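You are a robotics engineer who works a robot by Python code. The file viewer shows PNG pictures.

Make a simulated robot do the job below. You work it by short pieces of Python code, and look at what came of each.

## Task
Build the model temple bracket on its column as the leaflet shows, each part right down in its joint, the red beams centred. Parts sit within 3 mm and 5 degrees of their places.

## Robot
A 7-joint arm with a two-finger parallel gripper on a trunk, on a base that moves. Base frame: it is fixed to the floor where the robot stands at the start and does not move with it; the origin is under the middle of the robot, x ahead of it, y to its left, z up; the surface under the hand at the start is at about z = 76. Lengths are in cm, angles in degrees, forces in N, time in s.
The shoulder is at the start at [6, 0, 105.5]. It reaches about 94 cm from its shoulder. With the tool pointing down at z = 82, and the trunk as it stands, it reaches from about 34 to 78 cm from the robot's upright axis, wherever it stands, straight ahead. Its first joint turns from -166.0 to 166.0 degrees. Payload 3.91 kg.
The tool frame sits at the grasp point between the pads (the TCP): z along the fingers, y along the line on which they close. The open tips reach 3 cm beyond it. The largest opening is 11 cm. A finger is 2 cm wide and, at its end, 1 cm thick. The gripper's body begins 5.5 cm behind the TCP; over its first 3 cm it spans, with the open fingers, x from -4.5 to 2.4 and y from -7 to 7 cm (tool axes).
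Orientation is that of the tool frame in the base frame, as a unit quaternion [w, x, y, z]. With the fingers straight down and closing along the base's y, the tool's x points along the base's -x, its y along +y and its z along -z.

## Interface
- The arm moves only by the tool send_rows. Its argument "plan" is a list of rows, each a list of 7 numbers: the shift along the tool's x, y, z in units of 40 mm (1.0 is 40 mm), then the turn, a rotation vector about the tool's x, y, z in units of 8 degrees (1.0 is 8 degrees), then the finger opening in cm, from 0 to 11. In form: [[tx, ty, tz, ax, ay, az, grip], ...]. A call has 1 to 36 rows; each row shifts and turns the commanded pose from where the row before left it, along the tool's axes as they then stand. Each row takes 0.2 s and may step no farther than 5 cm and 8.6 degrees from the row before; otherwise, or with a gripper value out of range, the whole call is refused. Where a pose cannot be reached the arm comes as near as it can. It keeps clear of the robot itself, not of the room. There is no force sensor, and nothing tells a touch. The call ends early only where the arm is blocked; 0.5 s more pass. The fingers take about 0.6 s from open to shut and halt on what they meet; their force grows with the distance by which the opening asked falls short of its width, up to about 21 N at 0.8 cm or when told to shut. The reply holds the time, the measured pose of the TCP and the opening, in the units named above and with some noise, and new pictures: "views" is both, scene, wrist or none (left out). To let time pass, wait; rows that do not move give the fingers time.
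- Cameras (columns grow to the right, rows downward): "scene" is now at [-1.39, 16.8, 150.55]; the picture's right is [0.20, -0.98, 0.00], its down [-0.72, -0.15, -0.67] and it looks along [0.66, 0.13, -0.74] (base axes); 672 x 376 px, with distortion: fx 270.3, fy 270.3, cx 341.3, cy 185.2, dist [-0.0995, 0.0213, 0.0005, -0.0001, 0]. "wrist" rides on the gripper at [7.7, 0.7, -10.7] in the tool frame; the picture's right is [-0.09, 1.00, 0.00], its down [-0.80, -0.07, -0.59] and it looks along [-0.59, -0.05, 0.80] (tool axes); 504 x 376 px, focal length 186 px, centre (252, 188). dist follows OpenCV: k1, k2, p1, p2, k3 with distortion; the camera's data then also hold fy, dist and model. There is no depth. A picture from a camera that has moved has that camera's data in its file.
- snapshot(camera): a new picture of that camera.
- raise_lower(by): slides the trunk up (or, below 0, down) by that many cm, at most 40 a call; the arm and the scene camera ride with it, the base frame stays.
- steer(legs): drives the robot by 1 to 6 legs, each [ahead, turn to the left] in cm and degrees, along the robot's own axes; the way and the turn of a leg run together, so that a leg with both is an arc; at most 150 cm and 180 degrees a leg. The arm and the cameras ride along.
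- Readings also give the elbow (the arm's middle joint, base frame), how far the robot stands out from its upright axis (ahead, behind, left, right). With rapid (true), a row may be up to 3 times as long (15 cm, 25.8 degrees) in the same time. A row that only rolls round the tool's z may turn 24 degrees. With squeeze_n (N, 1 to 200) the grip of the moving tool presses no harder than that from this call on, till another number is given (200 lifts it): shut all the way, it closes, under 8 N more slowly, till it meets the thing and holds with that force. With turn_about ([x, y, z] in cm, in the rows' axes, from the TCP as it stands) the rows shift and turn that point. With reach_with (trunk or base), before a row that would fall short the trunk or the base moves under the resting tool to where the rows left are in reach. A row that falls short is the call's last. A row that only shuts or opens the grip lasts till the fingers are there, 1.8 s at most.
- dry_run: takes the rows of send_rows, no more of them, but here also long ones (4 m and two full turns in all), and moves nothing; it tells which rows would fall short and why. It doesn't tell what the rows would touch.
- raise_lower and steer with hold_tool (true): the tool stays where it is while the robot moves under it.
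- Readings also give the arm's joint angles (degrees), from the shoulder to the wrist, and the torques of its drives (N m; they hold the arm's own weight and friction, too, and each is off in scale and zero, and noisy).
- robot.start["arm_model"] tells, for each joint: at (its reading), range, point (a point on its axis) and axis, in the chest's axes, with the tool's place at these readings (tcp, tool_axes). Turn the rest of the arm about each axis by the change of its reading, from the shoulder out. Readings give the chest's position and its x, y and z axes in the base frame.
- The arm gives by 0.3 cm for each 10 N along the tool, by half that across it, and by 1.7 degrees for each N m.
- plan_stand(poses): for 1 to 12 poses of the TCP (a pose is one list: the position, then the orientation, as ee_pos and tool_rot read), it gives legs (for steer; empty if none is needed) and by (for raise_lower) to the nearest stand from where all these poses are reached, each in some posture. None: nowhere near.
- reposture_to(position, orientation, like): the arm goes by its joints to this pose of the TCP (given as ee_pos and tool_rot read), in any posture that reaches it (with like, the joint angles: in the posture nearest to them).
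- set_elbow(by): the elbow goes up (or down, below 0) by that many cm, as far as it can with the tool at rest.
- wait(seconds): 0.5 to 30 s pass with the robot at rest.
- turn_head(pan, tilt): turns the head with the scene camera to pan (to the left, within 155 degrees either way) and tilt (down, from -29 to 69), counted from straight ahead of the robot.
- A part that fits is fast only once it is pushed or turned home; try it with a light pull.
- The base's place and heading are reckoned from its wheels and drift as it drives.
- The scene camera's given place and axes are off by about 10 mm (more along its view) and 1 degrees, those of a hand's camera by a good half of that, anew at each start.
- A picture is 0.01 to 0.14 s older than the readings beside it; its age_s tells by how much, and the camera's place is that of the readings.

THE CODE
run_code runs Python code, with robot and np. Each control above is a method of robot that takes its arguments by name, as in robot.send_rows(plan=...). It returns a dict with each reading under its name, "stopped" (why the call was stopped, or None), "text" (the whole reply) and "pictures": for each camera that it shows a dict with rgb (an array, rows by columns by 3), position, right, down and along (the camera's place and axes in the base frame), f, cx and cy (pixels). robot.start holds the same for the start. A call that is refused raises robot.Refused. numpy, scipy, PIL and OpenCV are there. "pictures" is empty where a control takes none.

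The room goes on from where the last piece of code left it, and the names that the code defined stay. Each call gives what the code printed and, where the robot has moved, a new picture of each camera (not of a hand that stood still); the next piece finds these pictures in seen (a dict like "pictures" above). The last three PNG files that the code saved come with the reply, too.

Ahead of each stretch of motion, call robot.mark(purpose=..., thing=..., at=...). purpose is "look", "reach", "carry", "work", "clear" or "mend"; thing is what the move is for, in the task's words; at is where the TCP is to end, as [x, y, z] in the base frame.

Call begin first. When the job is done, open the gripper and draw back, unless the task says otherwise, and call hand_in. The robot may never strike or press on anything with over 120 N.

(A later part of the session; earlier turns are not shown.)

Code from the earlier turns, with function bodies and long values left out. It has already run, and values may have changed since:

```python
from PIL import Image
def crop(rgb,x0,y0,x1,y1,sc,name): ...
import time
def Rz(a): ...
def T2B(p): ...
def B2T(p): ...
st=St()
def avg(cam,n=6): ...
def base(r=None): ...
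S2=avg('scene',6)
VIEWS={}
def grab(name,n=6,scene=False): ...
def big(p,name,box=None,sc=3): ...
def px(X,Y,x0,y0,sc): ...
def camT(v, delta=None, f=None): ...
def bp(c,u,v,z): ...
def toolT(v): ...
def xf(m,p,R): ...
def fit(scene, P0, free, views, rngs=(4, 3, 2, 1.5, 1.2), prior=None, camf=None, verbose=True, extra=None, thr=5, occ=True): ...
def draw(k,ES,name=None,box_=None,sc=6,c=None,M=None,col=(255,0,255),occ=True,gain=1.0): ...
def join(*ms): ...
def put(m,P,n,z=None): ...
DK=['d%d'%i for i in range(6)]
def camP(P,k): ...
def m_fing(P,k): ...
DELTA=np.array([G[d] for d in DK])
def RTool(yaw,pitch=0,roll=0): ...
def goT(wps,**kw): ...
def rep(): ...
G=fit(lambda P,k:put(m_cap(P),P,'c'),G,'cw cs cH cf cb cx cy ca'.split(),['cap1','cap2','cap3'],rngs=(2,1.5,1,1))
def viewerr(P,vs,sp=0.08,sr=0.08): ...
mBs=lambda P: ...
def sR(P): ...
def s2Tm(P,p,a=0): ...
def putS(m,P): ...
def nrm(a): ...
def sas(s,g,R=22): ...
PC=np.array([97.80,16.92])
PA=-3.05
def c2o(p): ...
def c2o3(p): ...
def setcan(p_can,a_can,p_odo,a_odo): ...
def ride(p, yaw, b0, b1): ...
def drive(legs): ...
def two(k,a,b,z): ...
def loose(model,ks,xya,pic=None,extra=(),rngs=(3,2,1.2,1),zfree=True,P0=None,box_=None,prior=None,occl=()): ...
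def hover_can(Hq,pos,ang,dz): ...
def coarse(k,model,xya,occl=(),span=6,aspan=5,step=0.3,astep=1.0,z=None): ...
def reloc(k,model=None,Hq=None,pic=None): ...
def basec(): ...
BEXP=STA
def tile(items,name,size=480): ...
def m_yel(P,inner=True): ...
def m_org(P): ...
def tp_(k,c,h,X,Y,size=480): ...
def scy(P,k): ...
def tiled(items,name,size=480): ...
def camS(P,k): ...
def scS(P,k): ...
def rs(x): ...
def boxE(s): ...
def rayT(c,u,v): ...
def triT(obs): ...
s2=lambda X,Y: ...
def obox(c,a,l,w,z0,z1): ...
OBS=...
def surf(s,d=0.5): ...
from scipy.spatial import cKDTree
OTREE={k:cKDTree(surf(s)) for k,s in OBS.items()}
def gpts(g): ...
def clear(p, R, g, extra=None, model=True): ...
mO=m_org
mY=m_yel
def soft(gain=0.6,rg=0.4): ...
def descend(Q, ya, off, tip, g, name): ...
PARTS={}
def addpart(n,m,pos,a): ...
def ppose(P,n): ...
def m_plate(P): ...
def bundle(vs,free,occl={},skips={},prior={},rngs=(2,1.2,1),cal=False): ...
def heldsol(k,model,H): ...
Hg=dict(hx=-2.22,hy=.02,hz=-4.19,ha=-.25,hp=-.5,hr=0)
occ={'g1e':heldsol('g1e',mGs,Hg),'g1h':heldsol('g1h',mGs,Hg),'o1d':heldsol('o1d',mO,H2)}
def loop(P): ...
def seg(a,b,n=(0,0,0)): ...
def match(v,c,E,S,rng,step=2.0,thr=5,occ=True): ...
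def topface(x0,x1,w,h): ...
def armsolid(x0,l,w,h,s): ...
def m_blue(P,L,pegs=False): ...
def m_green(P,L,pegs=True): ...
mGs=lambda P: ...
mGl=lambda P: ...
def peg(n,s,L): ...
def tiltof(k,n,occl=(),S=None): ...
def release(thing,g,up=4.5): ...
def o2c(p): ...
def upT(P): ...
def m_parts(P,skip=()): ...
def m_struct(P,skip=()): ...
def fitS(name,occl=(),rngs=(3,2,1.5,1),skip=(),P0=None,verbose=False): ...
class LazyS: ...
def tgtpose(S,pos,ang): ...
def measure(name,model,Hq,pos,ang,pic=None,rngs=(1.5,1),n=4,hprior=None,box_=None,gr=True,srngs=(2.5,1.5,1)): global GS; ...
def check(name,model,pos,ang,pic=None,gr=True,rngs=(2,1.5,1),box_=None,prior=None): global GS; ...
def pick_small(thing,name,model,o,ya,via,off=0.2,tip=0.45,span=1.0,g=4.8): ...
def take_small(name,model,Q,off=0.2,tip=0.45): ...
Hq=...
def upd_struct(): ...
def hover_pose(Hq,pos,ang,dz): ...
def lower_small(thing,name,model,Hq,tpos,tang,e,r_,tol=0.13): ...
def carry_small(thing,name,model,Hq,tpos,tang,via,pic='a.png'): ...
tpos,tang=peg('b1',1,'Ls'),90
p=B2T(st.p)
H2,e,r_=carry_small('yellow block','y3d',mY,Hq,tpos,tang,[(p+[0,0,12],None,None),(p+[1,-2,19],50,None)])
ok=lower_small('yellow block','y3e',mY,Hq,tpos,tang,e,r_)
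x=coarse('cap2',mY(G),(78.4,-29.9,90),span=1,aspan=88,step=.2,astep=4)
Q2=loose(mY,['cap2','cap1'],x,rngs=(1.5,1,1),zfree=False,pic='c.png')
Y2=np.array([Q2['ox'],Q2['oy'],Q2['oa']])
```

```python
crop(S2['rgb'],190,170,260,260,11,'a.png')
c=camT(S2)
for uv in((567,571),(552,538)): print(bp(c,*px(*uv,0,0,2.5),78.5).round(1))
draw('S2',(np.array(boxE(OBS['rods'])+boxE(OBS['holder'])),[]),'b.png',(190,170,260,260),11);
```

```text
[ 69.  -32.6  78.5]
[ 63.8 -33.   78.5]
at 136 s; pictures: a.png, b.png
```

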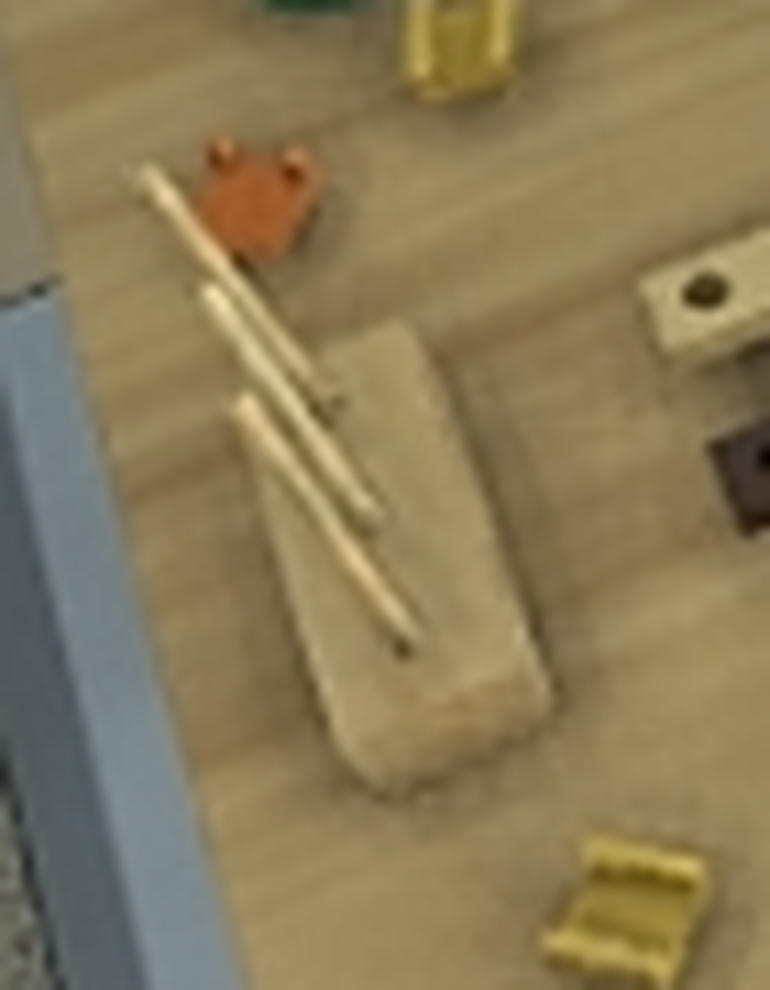

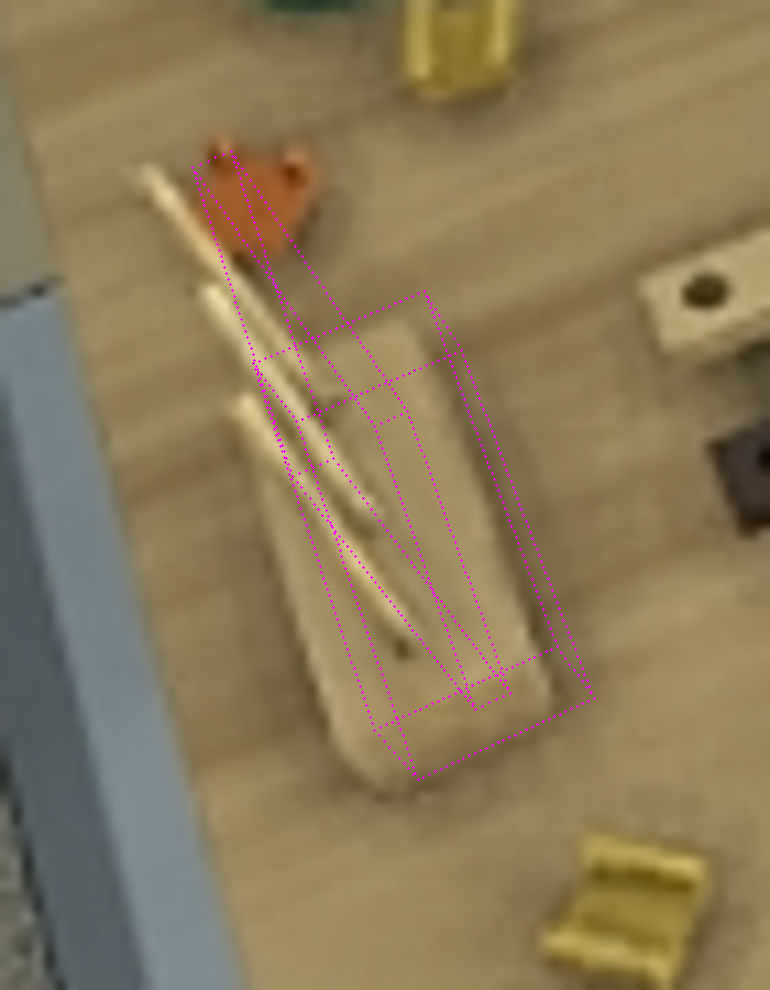

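```python
OBS['rods']=obox((65,-32.7),0,9,1,75.7,91); OBS['holder']=obox((65.2,-32.6),0,12.5,5.4,75.7,79)
for k in('rods','holder'): OTREE[k]=cKDTree(surf(OBS[k]))
print([clear(np.r_[Y2[:2],z],RTool(228),4.8) for z in(79.1,83,87)])
soft()
o=c2o(Y2); o[2]+=180
Q=pick_small('yellow block','y2',mY,o,o[2],[([93,-5,100],170,4.8)])
if abs(Q['ox']-o[0])<.7 and abs(Q['oy']-o[1])<.7:
    Hq=take_small('y2',mY,Q,tip=0.58)
    tpos,tang=peg('b1',-1,'Ls'),270
    p=B2T(st.p)
    H2,e,r_=carry_small('yellow block','y2d',mY,Hq,tpos,tang,[(p+[0,0,9],None,None),([90,-10,98],250,None)],pic='c.png')
```

```text
[{'rods': 3.1, 'holder': 3.6}, {'rods': 3.1, 'holder': 4.0}, {'rods': 3.4}]
t 141.4 T [ 79.49 -29.56  83.48] yaw -133.82 tilt [-0.2  -0.08] err [-0.09  0.11 -0.12] grip 4.74 J [-88.4, 61.8, 39.4, 76.1, -42.0, 56.6, -5.6] tq [-0.48, -23.65, 4.2, -6.52, -0.21, -0.05, -0.01]
coarse [ 11.82  79.91 -29.72 228.58]
ox=79.839(0.02) oy=-29.743(0.03) oa=227.662(0.54) oz=75.669(0.08)
   {'y2a': (93, 0.2)}
t 143.2 T [ 79.78 -29.67  79.09] yaw -132.08 tilt [-0.06 -0.02] err [ 0.08  0.22 -0.14] grip 3.07 J [-89.2, 66.1, 38.5, 75.6, -44.9, 53.6, -5.6] tq [-0.77, -24.58, 4.39, -5.36, -0.05, 0.13, -0.06]
hx=-0.125(0.03) hy=-0.005(0.02) hz=-3.353(0.06) ha=-0.343(0.40) hp=0.056(0.29) hr=0.041(0.29)
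   {'y2c': (78, 0.34)}
t 147.6 T [99.96 11.04 96.47] yaw -93.64 tilt [-0.39  0.09] err [-0.14  0.3   0.13] grip 3.07 J [-17.8, 38.5, 61.7, 110.9, -41.3, 56.0, -82.4] tq [-0.48, -14.48, 3.73, -5.84, -0.29, -0.1, -0.06]
 hand [-0.14, 0.02, -3.36, -0.05, 0.34, -0.02] 80 | col [100.4, 16.69, -4.31, 75.65, 0.44, 0.11, 0.0, 0.01, 0.53] 630 
   ERR [-0.07  0.55  1.37] rot [-0.    0.28  0.09] tq [-0.48, -14.48, 3.73, -5.84]
at 148 s; pictures: scene, wrist, a.png, b.png, c.png
```

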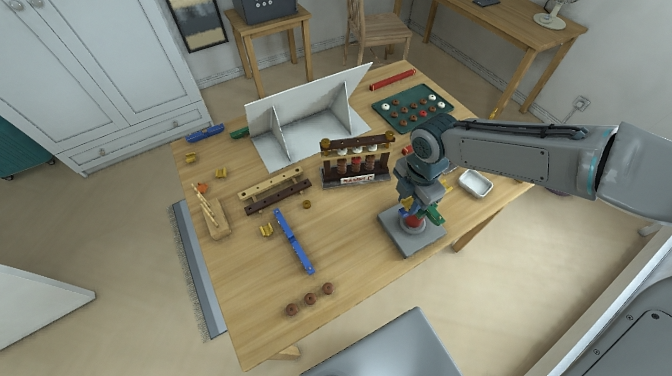

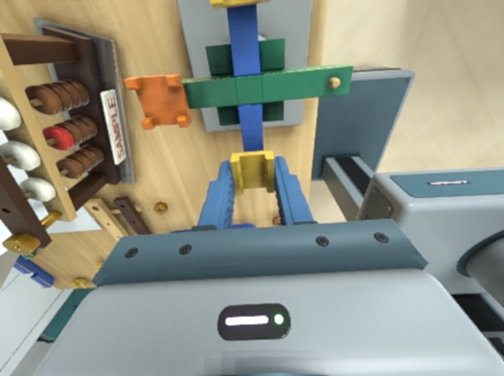

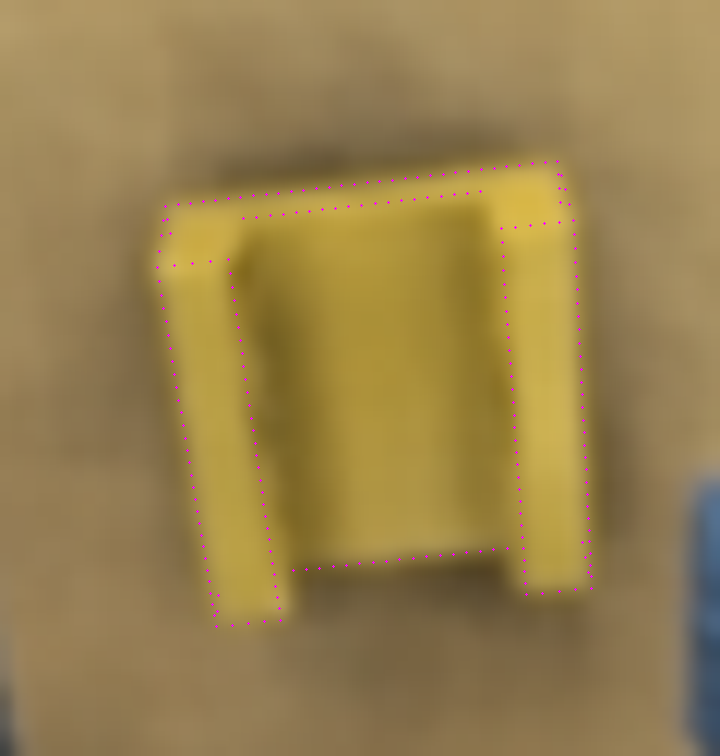

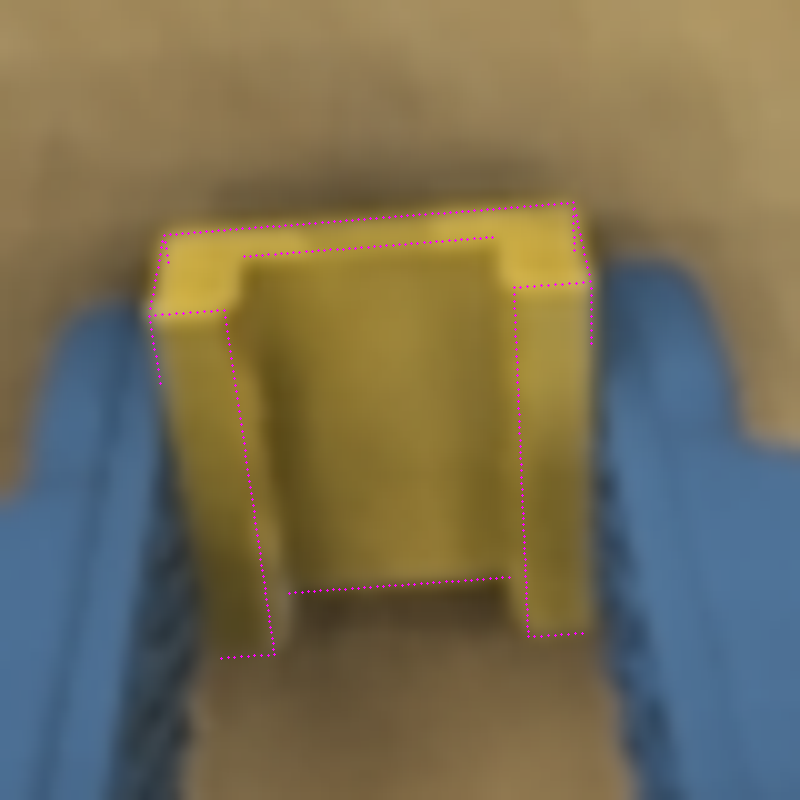

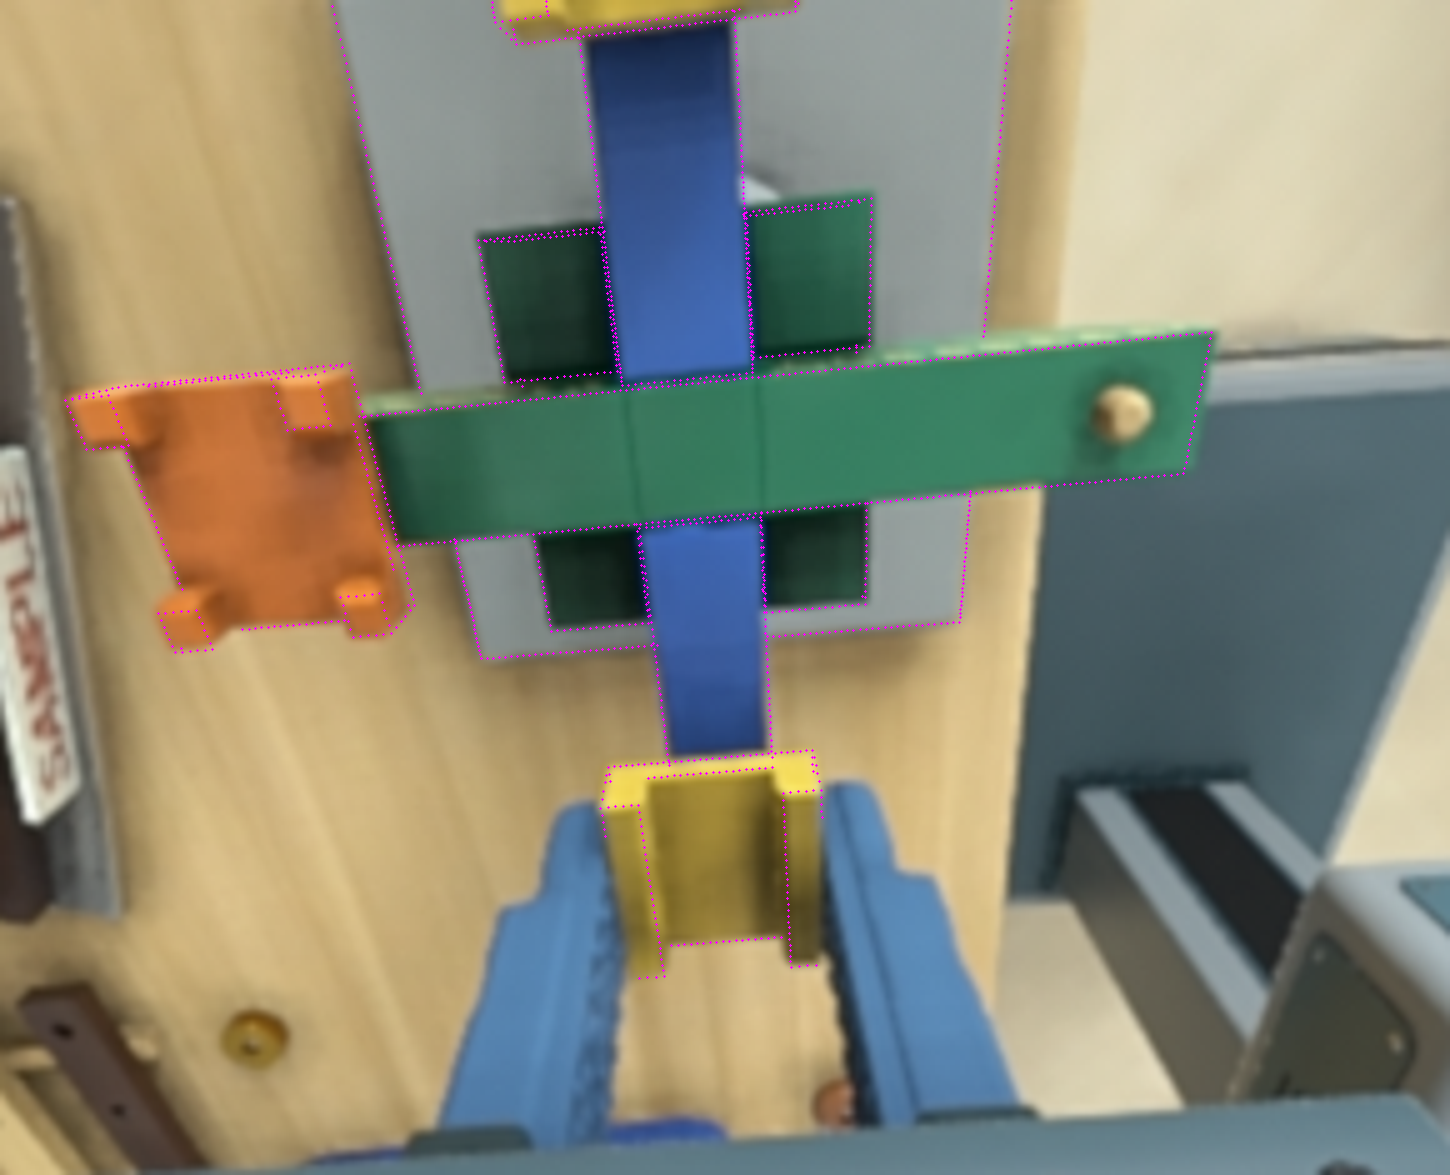

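```python
upd_struct()
ok=lower_small('yellow block','y2e',mY,Hq,tpos,tang,e,r_)
print(ok)
if ok:
    upd_struct(); release('yellow block',4.4)
    Q=check('y2h',mY,tpos,tang,'a.png')
```

```text
hand [-0.14, 0.02, -3.36, -0.01, 0.34, -0.04] 81 | col [100.49, 16.85, -4.32, 75.78, 0.15, -0.04, 0.02, 0.01, 0.72] 603 
   ERR [-0.16 -0.03  0.64] rot [ 0.09  0.38 -0.01] tq [-1.0, -15.3, 4.95, -5.63]
 hand [-0.14, 0.02, -3.36, -0.02, 0.33, -0.04] 81 | col [100.59, 16.77, -4.34, 75.73, 0.29, -0.09, 0.02, 0.01, 0.7] 605 
   ERR [0.   0.03 0.55] rot [ 0.03  0.37 -0.04] tq [-0.66, -14.61, 4.58, -5.39]
 hand [-0.14, 0.02, -3.36, -0.02, 0.35, -0.03] 85 | col [100.38, 16.88, -4.44, 75.63, 0.06, -0.03, 0.01, 0.0, 1.07] 427 
   ERR [ 0.03 -0.17  0.24] rot [ 0.25  0.47 -0.37] tq [0.33, -14.57, 3.31, -5.44]
 hand [-0.14, 0.02, -3.36, -0.04, 0.37, -0.04] 80 | col [100.4, 16.81, -4.33, 75.59, -0.54, -0.1, 0.0, 0.04, 1.22] 388 
   ERR [ 0.03 -0.39  0.14] rot [ 0.65  0.49 -0.57] tq [0.39, -13.92, 2.3, -5.22]
True
 col [100.41, 16.88, -4.46, 75.67, 0.09, -0.14, 0.02, 0.02, 0.47] SITS {'ex': (0.04, 0.03), 'ey': (-0.09, 0.05), 'ez': (-0.13, 0.11), 'ea': (-1.31, 0.62), 'er': (0.43, 0.89), 'ep': (0.01, 0.9)} 91
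at 152 s; pictures: scene, wrist, a.png
```

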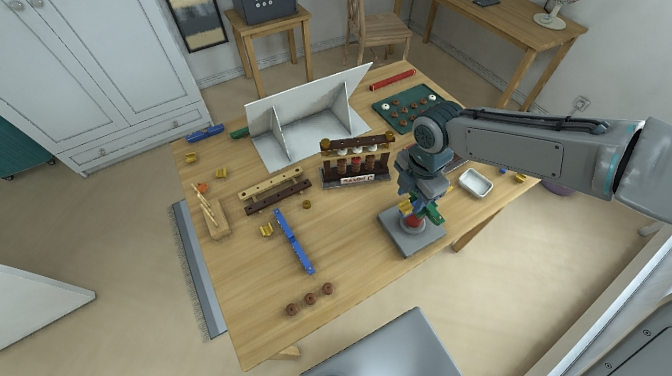

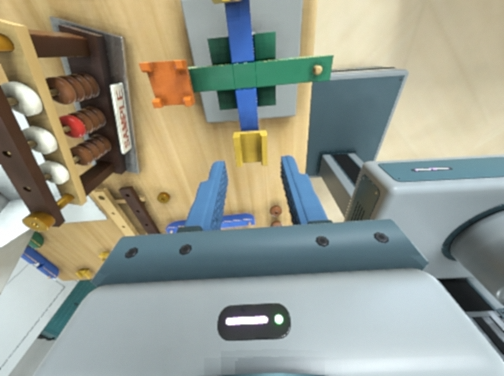

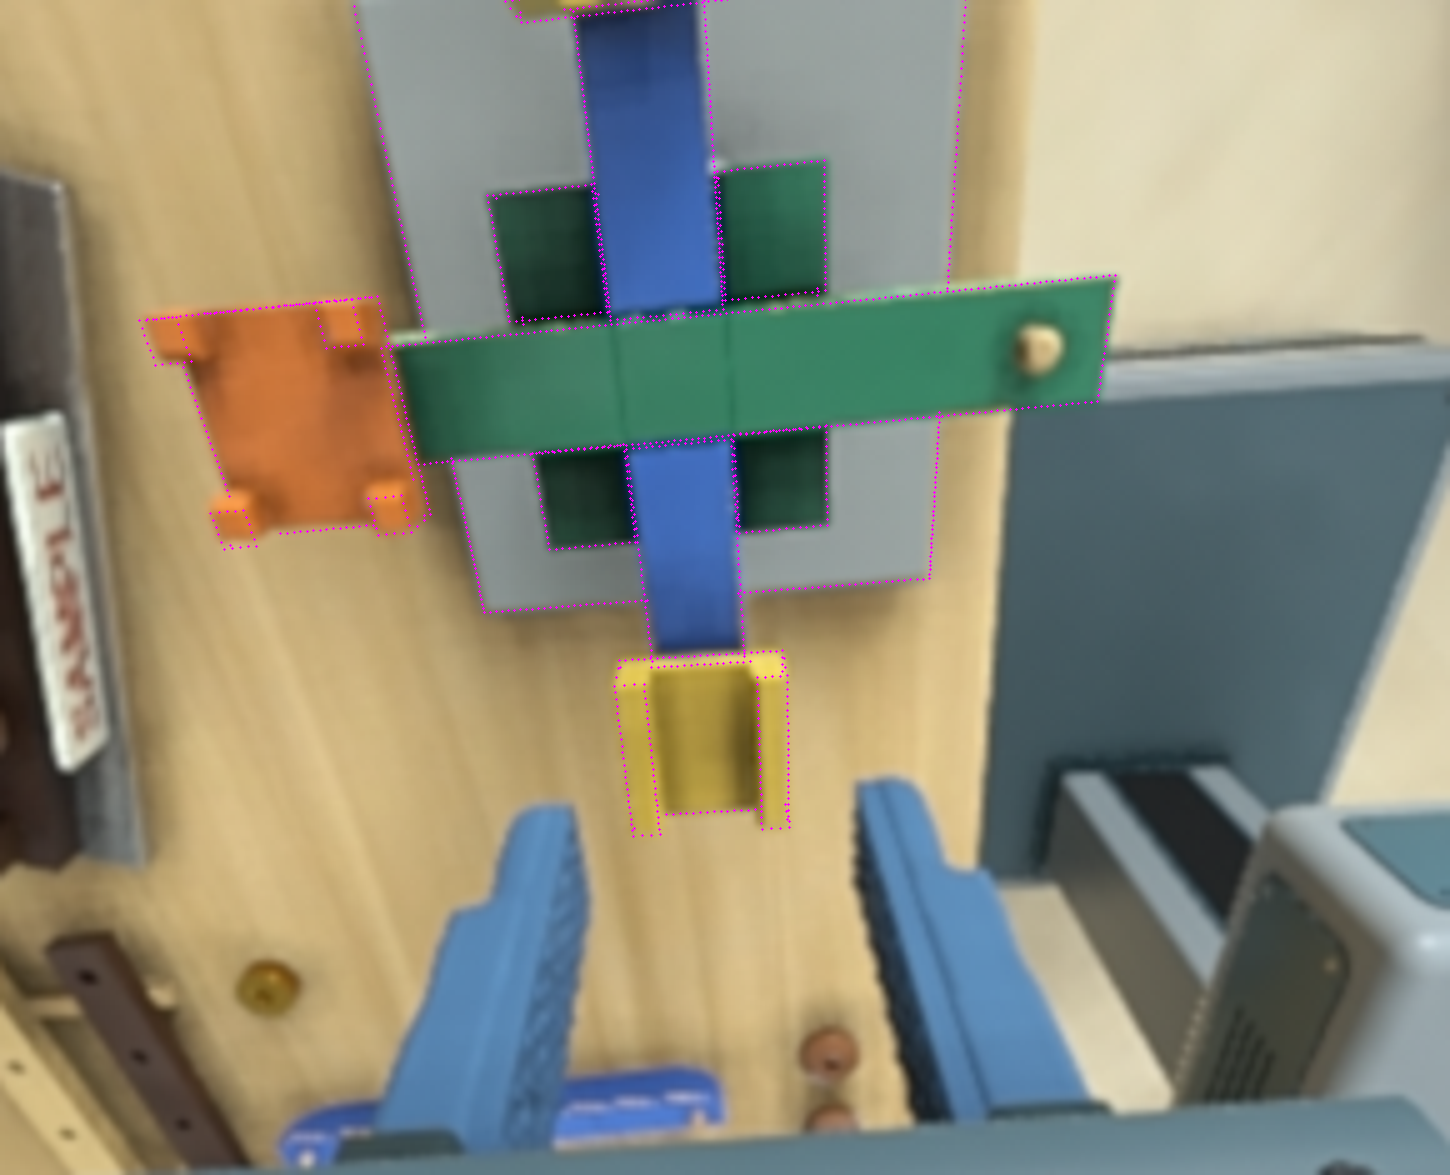

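```python
def redraw(k,box_=(110,0,380,200),sc=3):
    v=VIEWS[k]; S=v['S']; sk=tuple(n for n in PARTS if n not in v.get('parts',PARTS)); a=putS(m_struct(dict(G,**S),sk),S)
    return draw(k,(a[0],a[1]+list(v.get('occ',[]))),None,box_,sc)
Image.fromarray(np.vstack([np.hstack([redraw('y2e1'),redraw('y2e2')]),np.hstack([redraw('y2e3'),redraw('y2e4')])])).save('a.png')
for k in('y2e1','y2e2','y2e3','y2e4'): print(k,toolT(VIEWS[k])[0].round(2),B2T(VIEWS[k]['cmd'][0]).round(2))
S3=avg('scene',6); VIEWS['S3']=S3; big(S3,'b.png',(385,170,460,245),12)
```

```text
y2e1 [99.97 10.64 95.9 ] [100.16  10.24  95.71]
y2e2 [100.23  10.61  95.74] [100.3   10.27  95.71]
y2e3 [100.08  10.52  95.35] [100.3   10.26  95.28]
y2e4 [100.11  10.31  95.27] [100.28  10.36  95.16]
at 152 s; pictures: a.png, b.png
```

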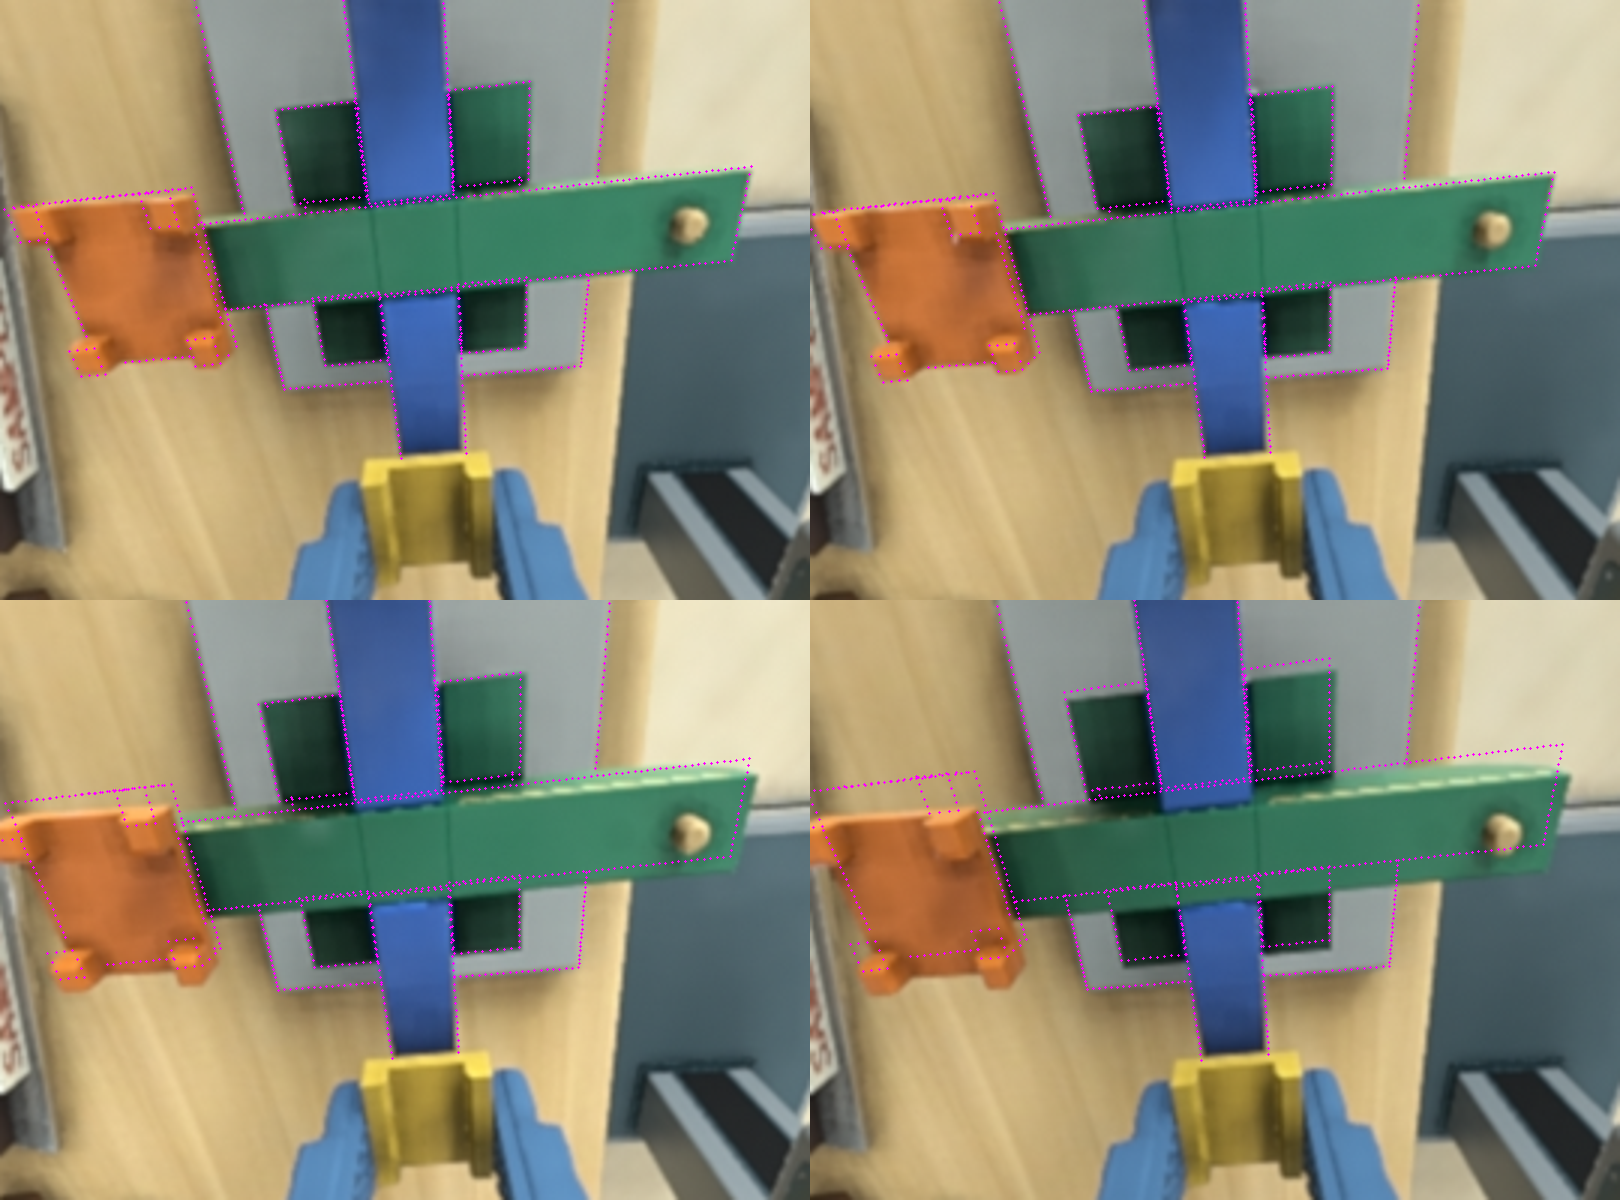

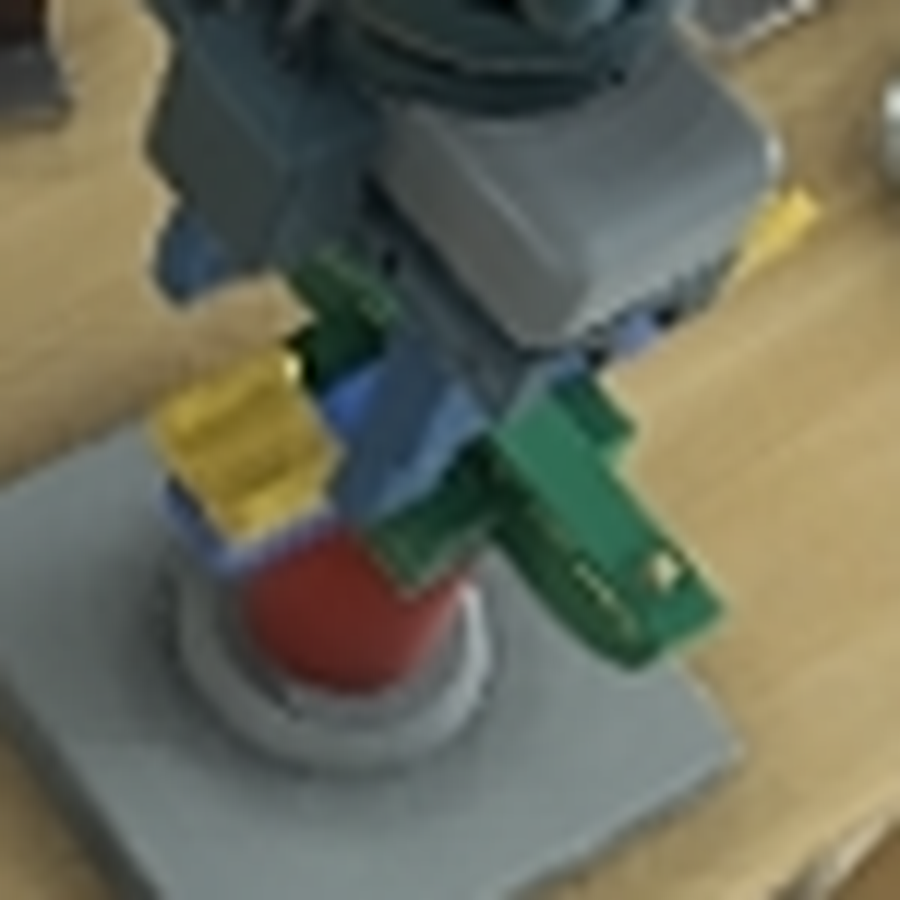

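```python
addpart('y2',mY,tpos,90); upd_struct()
vsC=['g1d','g1e','g1h','g1j','o1d','o1h','y3d','y3h','y2d','y2h']
skC={'g1d':('g1','o1','y1','y2'),'g1e':('g1','o1','y1','y2'),'g1h':('g1','o1','y1','y2'),'g1j':('o1','y1','y2'),'o1d':('o1','y1','y2'),'o1h':('y1','y2'),'y3d':('y1','y2'),'y3h':('y2',),'y2d':('y2',),'y2h':()}
occC={'g1d':heldsol('g1d',mGs,Hg),'g1e':occ['g1e'],'g1h':occ['g1h'],'o1d':occ['o1d'],'y3d':VIEWS['y3d']['occ'],'y2d':VIEWS['y2d']['occ']}
Q=dict(G,px=100.45,py=16.85,pa=-4.4,f=185.9,sr=0.,sp=0.,fw=.94,fw2=.94,fz=2.93,fg=0.015,**dict(zip(DK,DELTA)))
ek,pr=viewerr(Q,vsC,0.09,0.12)
for k in vsC:
    S=VIEWS[k].get('S') or fitS(k,occC.get(k,()),skip=skC[k]); 
    Q[k+'_0'],Q[k+'_1'],Q[k+'_2']=Q['px']-S['px'],Q['py']-S['py'],Q['zt']-S['zt']
    Q[k+'wa']=S.get('wa',0.); ek.append(k+'wa'); pr[k+'wa']=(0.3,.6)
gfree='ph cap_z b1_z g1_z cap_x cap_y b1_x b1_y g1_x g1_y o1_x o1_y o1_z y1_x y1_y y1_z y2_x y2_y y2_z o1_a y1_a y2_a'.split()
cache={}
def scC(P,k):
    if k[0]=='f': return m_fing(P,k)
    key=(tuple(P[f] for f in gfree),skC[k])
    if key not in cache:
        if len(cache)>60: cache.clear()
        cache[key]=(m_plate(P),m_parts(P,skC[k]))
    pl,up=cache[key]; P2=dict(px=P['px'],py=P['py'],pa=P['pa'],zt=P['zt'],wx=0,wy=0,wa=P[k+'wa'])
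    return putS(join(pl,xf((up[0],[]),*upT(P2))),P2)[0],LazyS(P2,pl,up,occC.get(k,()))
pr.update({f:(.15 if f[-1]!='a' else 2) for f in gfree}); pr.update({d:(0,.5) for d in DK}); pr.update(fz=(2.97,.05),fg=(0,.03),zt=(75.7,.2))
t0=time.time()
QC=fit(scC,Q,['px','py','pa','zt','fw','fw2','fz','fg']+DK+gfree+ek,vsC+['fcap2','fcol1'],rngs=(2,1.2),prior=pr,camf=camP,verbose=False)
print(time.time()-t0)
print({k:(round(QC[k],2),round(float(fit.sd[k]),2)) for k in ['px','py','pa','zt','fw','fz','fg']+DK+gfree})
for k in vsC: print(k,[round(QC['%s_%d'%(k,i)],2) for i in range(6)],round(QC[k+'wa'],2))
print(DELTA)
```

```text
20.94878363609314
{'px': (100.47, 0.04), 'py': (16.84, 0.04), 'pa': (-4.27, 0.13), 'zt': (75.67, 0.09), 'fw': (0.94, 0.01), 'fz': (2.97, 0.05), 'fg': (0.04, 0.02), 'd0': (-0.31, 0.03), 'd1': (-0.26, 0.03), 'd2': (0.04, 0.06), 'd3': (-0.07, 0.05), 'd4': (0.71, 0.08), 'd5': (0.25, 0.1), 'ph': (2.48, 0.06), 'cap_z': (11.02, 0.06), 'b1_z': (13.66, 0.06), 'g1_z': (13.77, 0.06), 'cap_x': (-0.02, 0.01), 'cap_y': (-0.05, 0.01), 'b1_x': (-0.0, 0.01), 'b1_y': (-0.07, 0.01), 'g1_x': (-0.01, 0.01), 'g1_y': (-0.04, 0.01), 'o1_x': (-6.03, 0.01), 'o1_y': (-0.06, 0.01), 'o1_z': (16.1, 0.06), 'y1_x': (0.04, 0.02), 'y1_y': (5.93, 0.02), 'y1_z': (16.05, 0.08), 'y2_x': (0.04, 0.02), 'y2_y': (-6.12, 0.04), 'y2_z': (16.05, 0.1), 'o1_a': (-1.67, 0.15), 'y1_a': (90.02, 0.43), 'y2_a': (88.76, 0.58)}
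g1d [-0.04, -0.09, 0.02, -0.1, -0.04, 0.04] -0.27
g1e [0.04, 0.05, -0.07, -0.01, -0.09, 0.02] -0.41
g1h [-0.05, -0.0, -0.06, 0.06, -0.28, -0.0] 0.04
g1j [0.04, 0.01, -0.06, -0.07, -0.08, -0.01] 0.26
o1d [-0.05, -0.15, 0.12, 0.12, 0.05, -0.06] 0.35
o1h [-0.11, -0.04, 0.02, 0.15, 0.05, 0.01] 0.72
y3d [-0.05, 0.06, 0.01, 0.06, 0.06, 0.02] 1.27
y3h [0.08, 0.05, -0.02, -0.05, 0.14, 0.03] 0.43
y2d [0.05, 0.18, 0.0, -0.17, -0.01, -0.03] 0.66
y2h [0.08, -0.07, 0.04, 0.04, 0.17, 0.01] 0.47
[-0.24574123 -0.22054557  0.07838185  0.03286672  0.46679362  0.23160348]
at 152 s; pictures: none, as the robot has not moved
```

```python
DELTA=np.array([QC[d] for d in DK])
for f in gfree: G[f]=QC[f]
G.update(px=QC['px'],py=QC['py'],pa=QC['pa'],wa=0.47,wx=0.,wy=0.,g1_z=13.68,b1_z=13.66,b1_y=-.06,g1_y=-.05)
setcan(PC,PA,[G['px'],G['py']],G['pa'])
CANB=dict(a=-1.2,t=np.array([4.06,2.78]))
def o2cB(Q): return np.r_[Rz(-CANB['a'])[:2,:2]@(np.array([Q['ox'],Q['oy']])-CANB['t']),Q['oa']-CANB['a']]
c=camT(VIEWS['g1a']); L={}
items=[]
for n,m,uv,a0,sp in(('O2',mO,(174,40),45,44),('Y7',mY,(207,99),160,10),('Y8',mY,(287,23),90,20),('B4',mBs,(347,84),86,6)):
    X=bp(c,*uv,77.3); x=coarse('g1a',m(G),(X[0],X[1],a0),span=1.2,aspan=sp,step=.2,astep=2)
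    Q=loose(m,'g1a',x,rngs=(1.5,1),zfree=False); L[n]=o2cB(Q); items.append(('g1a',put(m(G),Q,'o',Q['oz']),None)); print(n,L[n].round(1))
tiled(items,'a.png',400)
for ya in L['O2'][2]+np.array([0,90,180]):
    print(round(ya),[clear(np.r_[L['O2'][:2],z],RTool(ya),4.8) for z in(79.1,83,87)])
print(basec(),sas(base(),c2o([45,-68,-1.3])))
```

```text
CAN -1.22 [2.34 2.01]
coarse [  6.86  54.55 -31.4   51.  ]
ox=54.564(0.02) oy=-31.504(0.02) oa=49.553(0.90)
   {'g1a': (67, 0.34)}
O2 [ 51.2 -33.2  50.8]
coarse [  9.91  52.29 -23.85 160.  ]
ox=52.211(0.03) oy=-23.871(0.02) oa=161.373(1.10)
   {'g1a': (66, 0.26)}
Y7 [ 48.7 -25.6 162.6]
coarse [ 11.07  39.39 -31.06  76.  ]
ox=39.341(0.01) oy=-31.062(0.01) oa=76.162(0.68)
   {'g1a': (107, 0.24)}
Y8 [ 36.  -33.1  77.4]
coarse [ 10.09  30.38 -22.88  86.  ]
ox=30.390(0.01) oy=-22.848(0.03) oa=85.927(0.18)
   {'g1a': (69, 0.09)}
B4 [ 26.9 -25.1  87.1]
51 [{'rods': 2.3, 'holder': 3.9}, {'rods': 2.3, 'holder': 4.6}, {'rods': 2.7}]
141 [{'rods': 4.1, 'holder': 4.4}, {'rods': 4.1, 'holder': 4.9}, {'rods': 4.4}]
231 [{'rods': 3.7, 'holder': 3.9}, {'rods': 3.7, 'holder': 4.6}, {'rods': 4.0}]
[137.24930903 -18.25838618  85.72258942] [[-31.00628642170364, 0.0], [-33.414275598193946, -87.02258942106761], [-67.51622258010053, 0.0]]
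at 152 s; pictures: a.png
```

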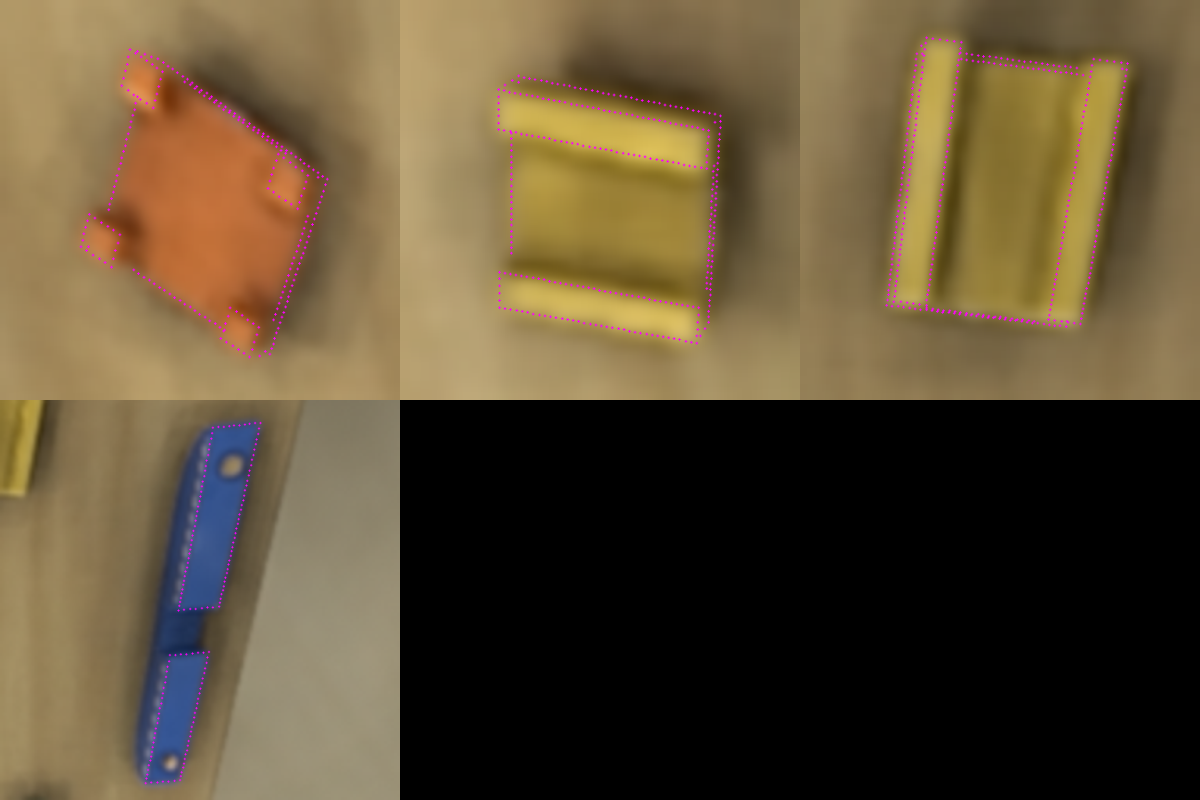

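```python
def trip_out(thing,goal,pc,yaw,z=99,g=4.8,via=[]):
    global BEXP
    q,y=ride([pc[0],pc[1],z],yaw,base(),goal)
    robot.mark(purpose='reach',thing=thing,at=list(T2B(c2o3([pc[0],pc[1],79.5]))))
    r=goT(via+[(q,y,g)]); assert not r['stopped']
    drive(sas(base(),c2o(goal))); BEXP=np.array(goal,float)
def locB(k,refs,span=5,pic='a.png'):
    # find the drift from known loose parts
    ms=join(*[xf(m(G),np.array([p[0],p[1],0]),Rz(p[2])) for m,p in refs]); c0=np.mean([p[:2] for m,p in refs],0); ms=xf(ms,np.r_[-c0,0],np.eye(3))
    q,a=ride(np.r_[c0,0],0,base(),BEXP)
    x=coarse(k,ms,(q[0],q[1],a),span=span,aspan=4,step=.25,astep=1)
    Q=loose(lambda P:ms,k,x,rngs=(2,1.5,1),pic=pic,box_=(0,0,504,240) if pic else None) if not pic else loose(lambda P:ms,k,x,rngs=(2,1.5,1))
    if pic: draw(k,put(ms,Q,'o',Q['oz']),pic,(0,0,504,240),3)
    setcan(c0,0,[Q['ox'],Q['oy']],Q['oa']); print('base canonical',basec().round(2))
soft()
trip_out('orange block',[43,-68.5,-1.3],L['O2'],L['O2'][2]+90,via=[(B2T(st.p)+[0,-7,0.5],None,None)])
grab('o2x')
locB('o2x',[(mO,L['O2']),(mY,L['Y7']),(mY,L['Y8']),(mBs,L['B4'])])
```

```text
t 154.4 T [104.46  -8.44  99.07] yaw -133.40 tilt [0.14 0.12] err [-0.12 -0.04  0.07] grip 4.77 J [-29.1, 16.2, 65.6, 129.5, -20.8, 45.8, -33.2] tq [-0.06, -7.44, 1.6, -6.99, -0.15, 0.07, -0.15]
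stop None leg 2 base [ 43.21 -66.56  -1.8 ] chest z [0.0058, -0.0218, 0.9997]
t 164.3 T [ 51.58 -31.68  99.09] yaw 139.98 tilt [-0.11  0.33] err [-0.14 -0.32  0.09] grip 4.77 J [-34.9, 21.3, 61.2, 126.0, -25.3, 47.4, -29.4] tq [-0.78, -9.59, 2.05, -6.15, -0.18, 0.07, 0.01]
coarse [  4.38  45.24 -25.55  -3.5 ]
ox=45.044(0.02) oy=-25.722(0.03) oa=-2.646(0.14) oz=75.549(0.07)
   {'o2x': (135, 0.26)}
CAN -2.65 [5.75 5.38]
base canonical [ 40.74 -70.14   0.85]
at 164 s; pictures: scene, wrist, a.png
```

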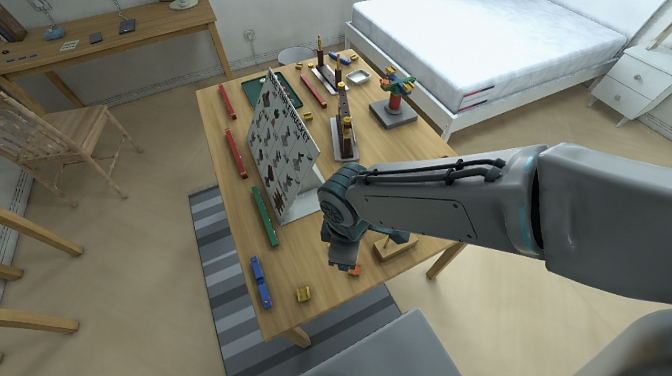

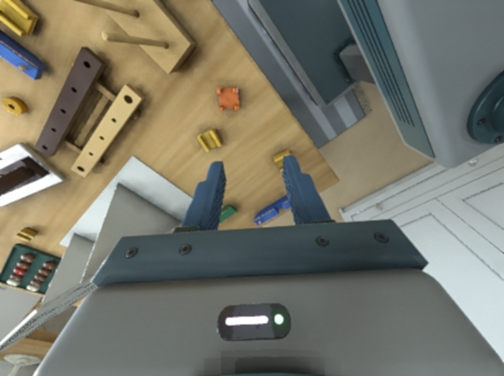

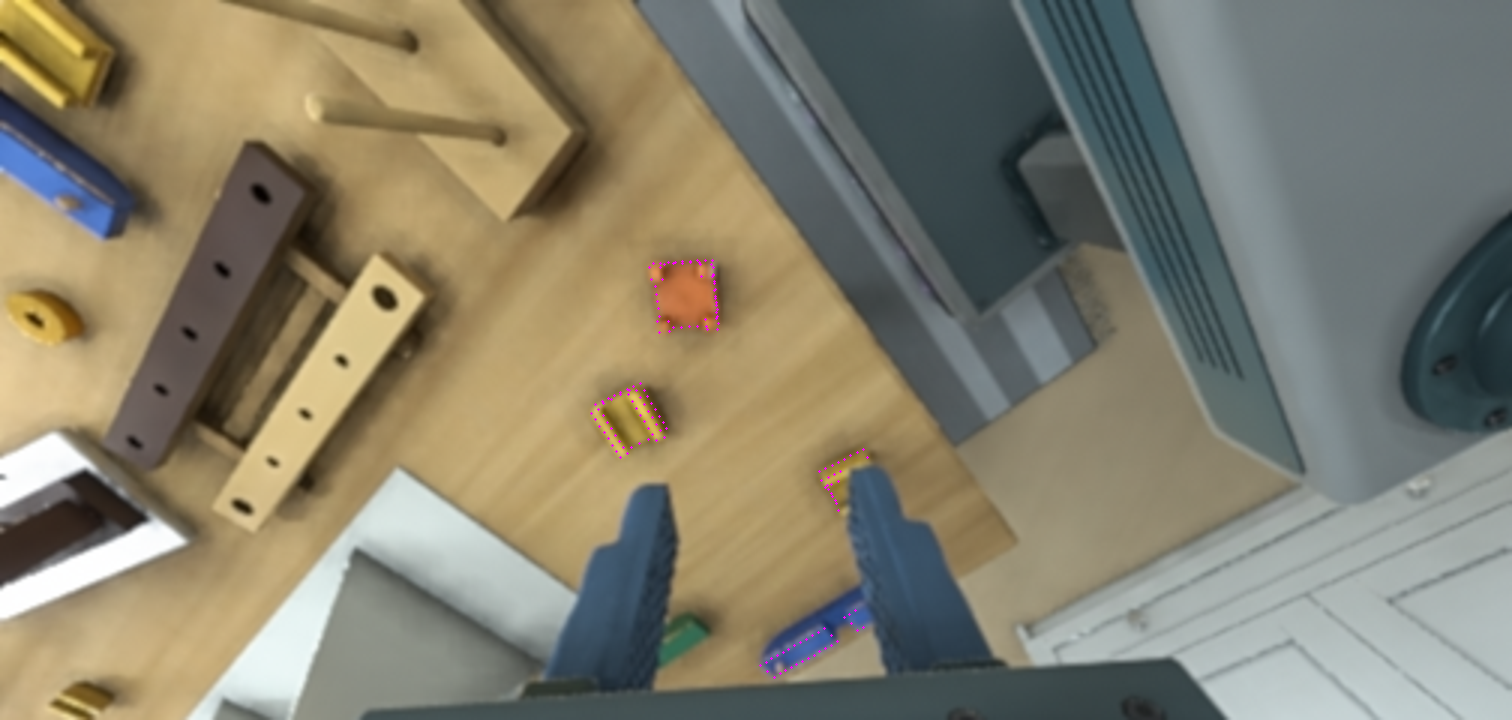

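```python
soft()
o=c2o(L['O2']); o[2]+=90
Q=pick_small('orange block','o2',mO,o,o[2],[])
assert abs(Q['ox']-o[0])<.7 and abs(Q['oy']-o[1])<.7
Hq=take_small('o2',mO,Q,off=0.4,tip=0.58)
```

```text
t 166.8 T [ 54.95 -30.1   83.61] yaw 138.21 tilt [ 0.15 -0.02] err [-0.27 -0.07  0.01] grip 4.77 J [-52.8, 40.3, 35.7, 126.5, -49.9, 30.0, -12.1] tq [-1.41, -15.83, 2.32, -4.37, -0.24, -0.07, -0.03]
coarse [  7.66  55.27 -30.27 138.11]
ox=55.219(0.03) oy=-30.263(0.03) oa=138.569(0.60) oz=75.719(0.09)
   {'o2a': (81, 0.26)}
t 168.7 T [ 55.12 -30.1   79.22] yaw 138.35 tilt [-0.23 -0.19] err [ 0.2  -0.1  -0.01] grip 3.03 J [-57.7, 45.4, 29.0, 125.7, -56.2, 24.6, -7.0] tq [-1.46, -17.32, 1.86, -2.59, -0.28, -0.02, -0.06]
hx=-0.189(0.04) hy=0.013(0.02) hz=-3.549(0.06) ha=0.144(0.40) hp=-0.008(0.28) hr=-0.038(0.29)
   {'o2c': (60, 0.21)}
at 169 s; pictures: scene, wrist, a.png, b.png
```

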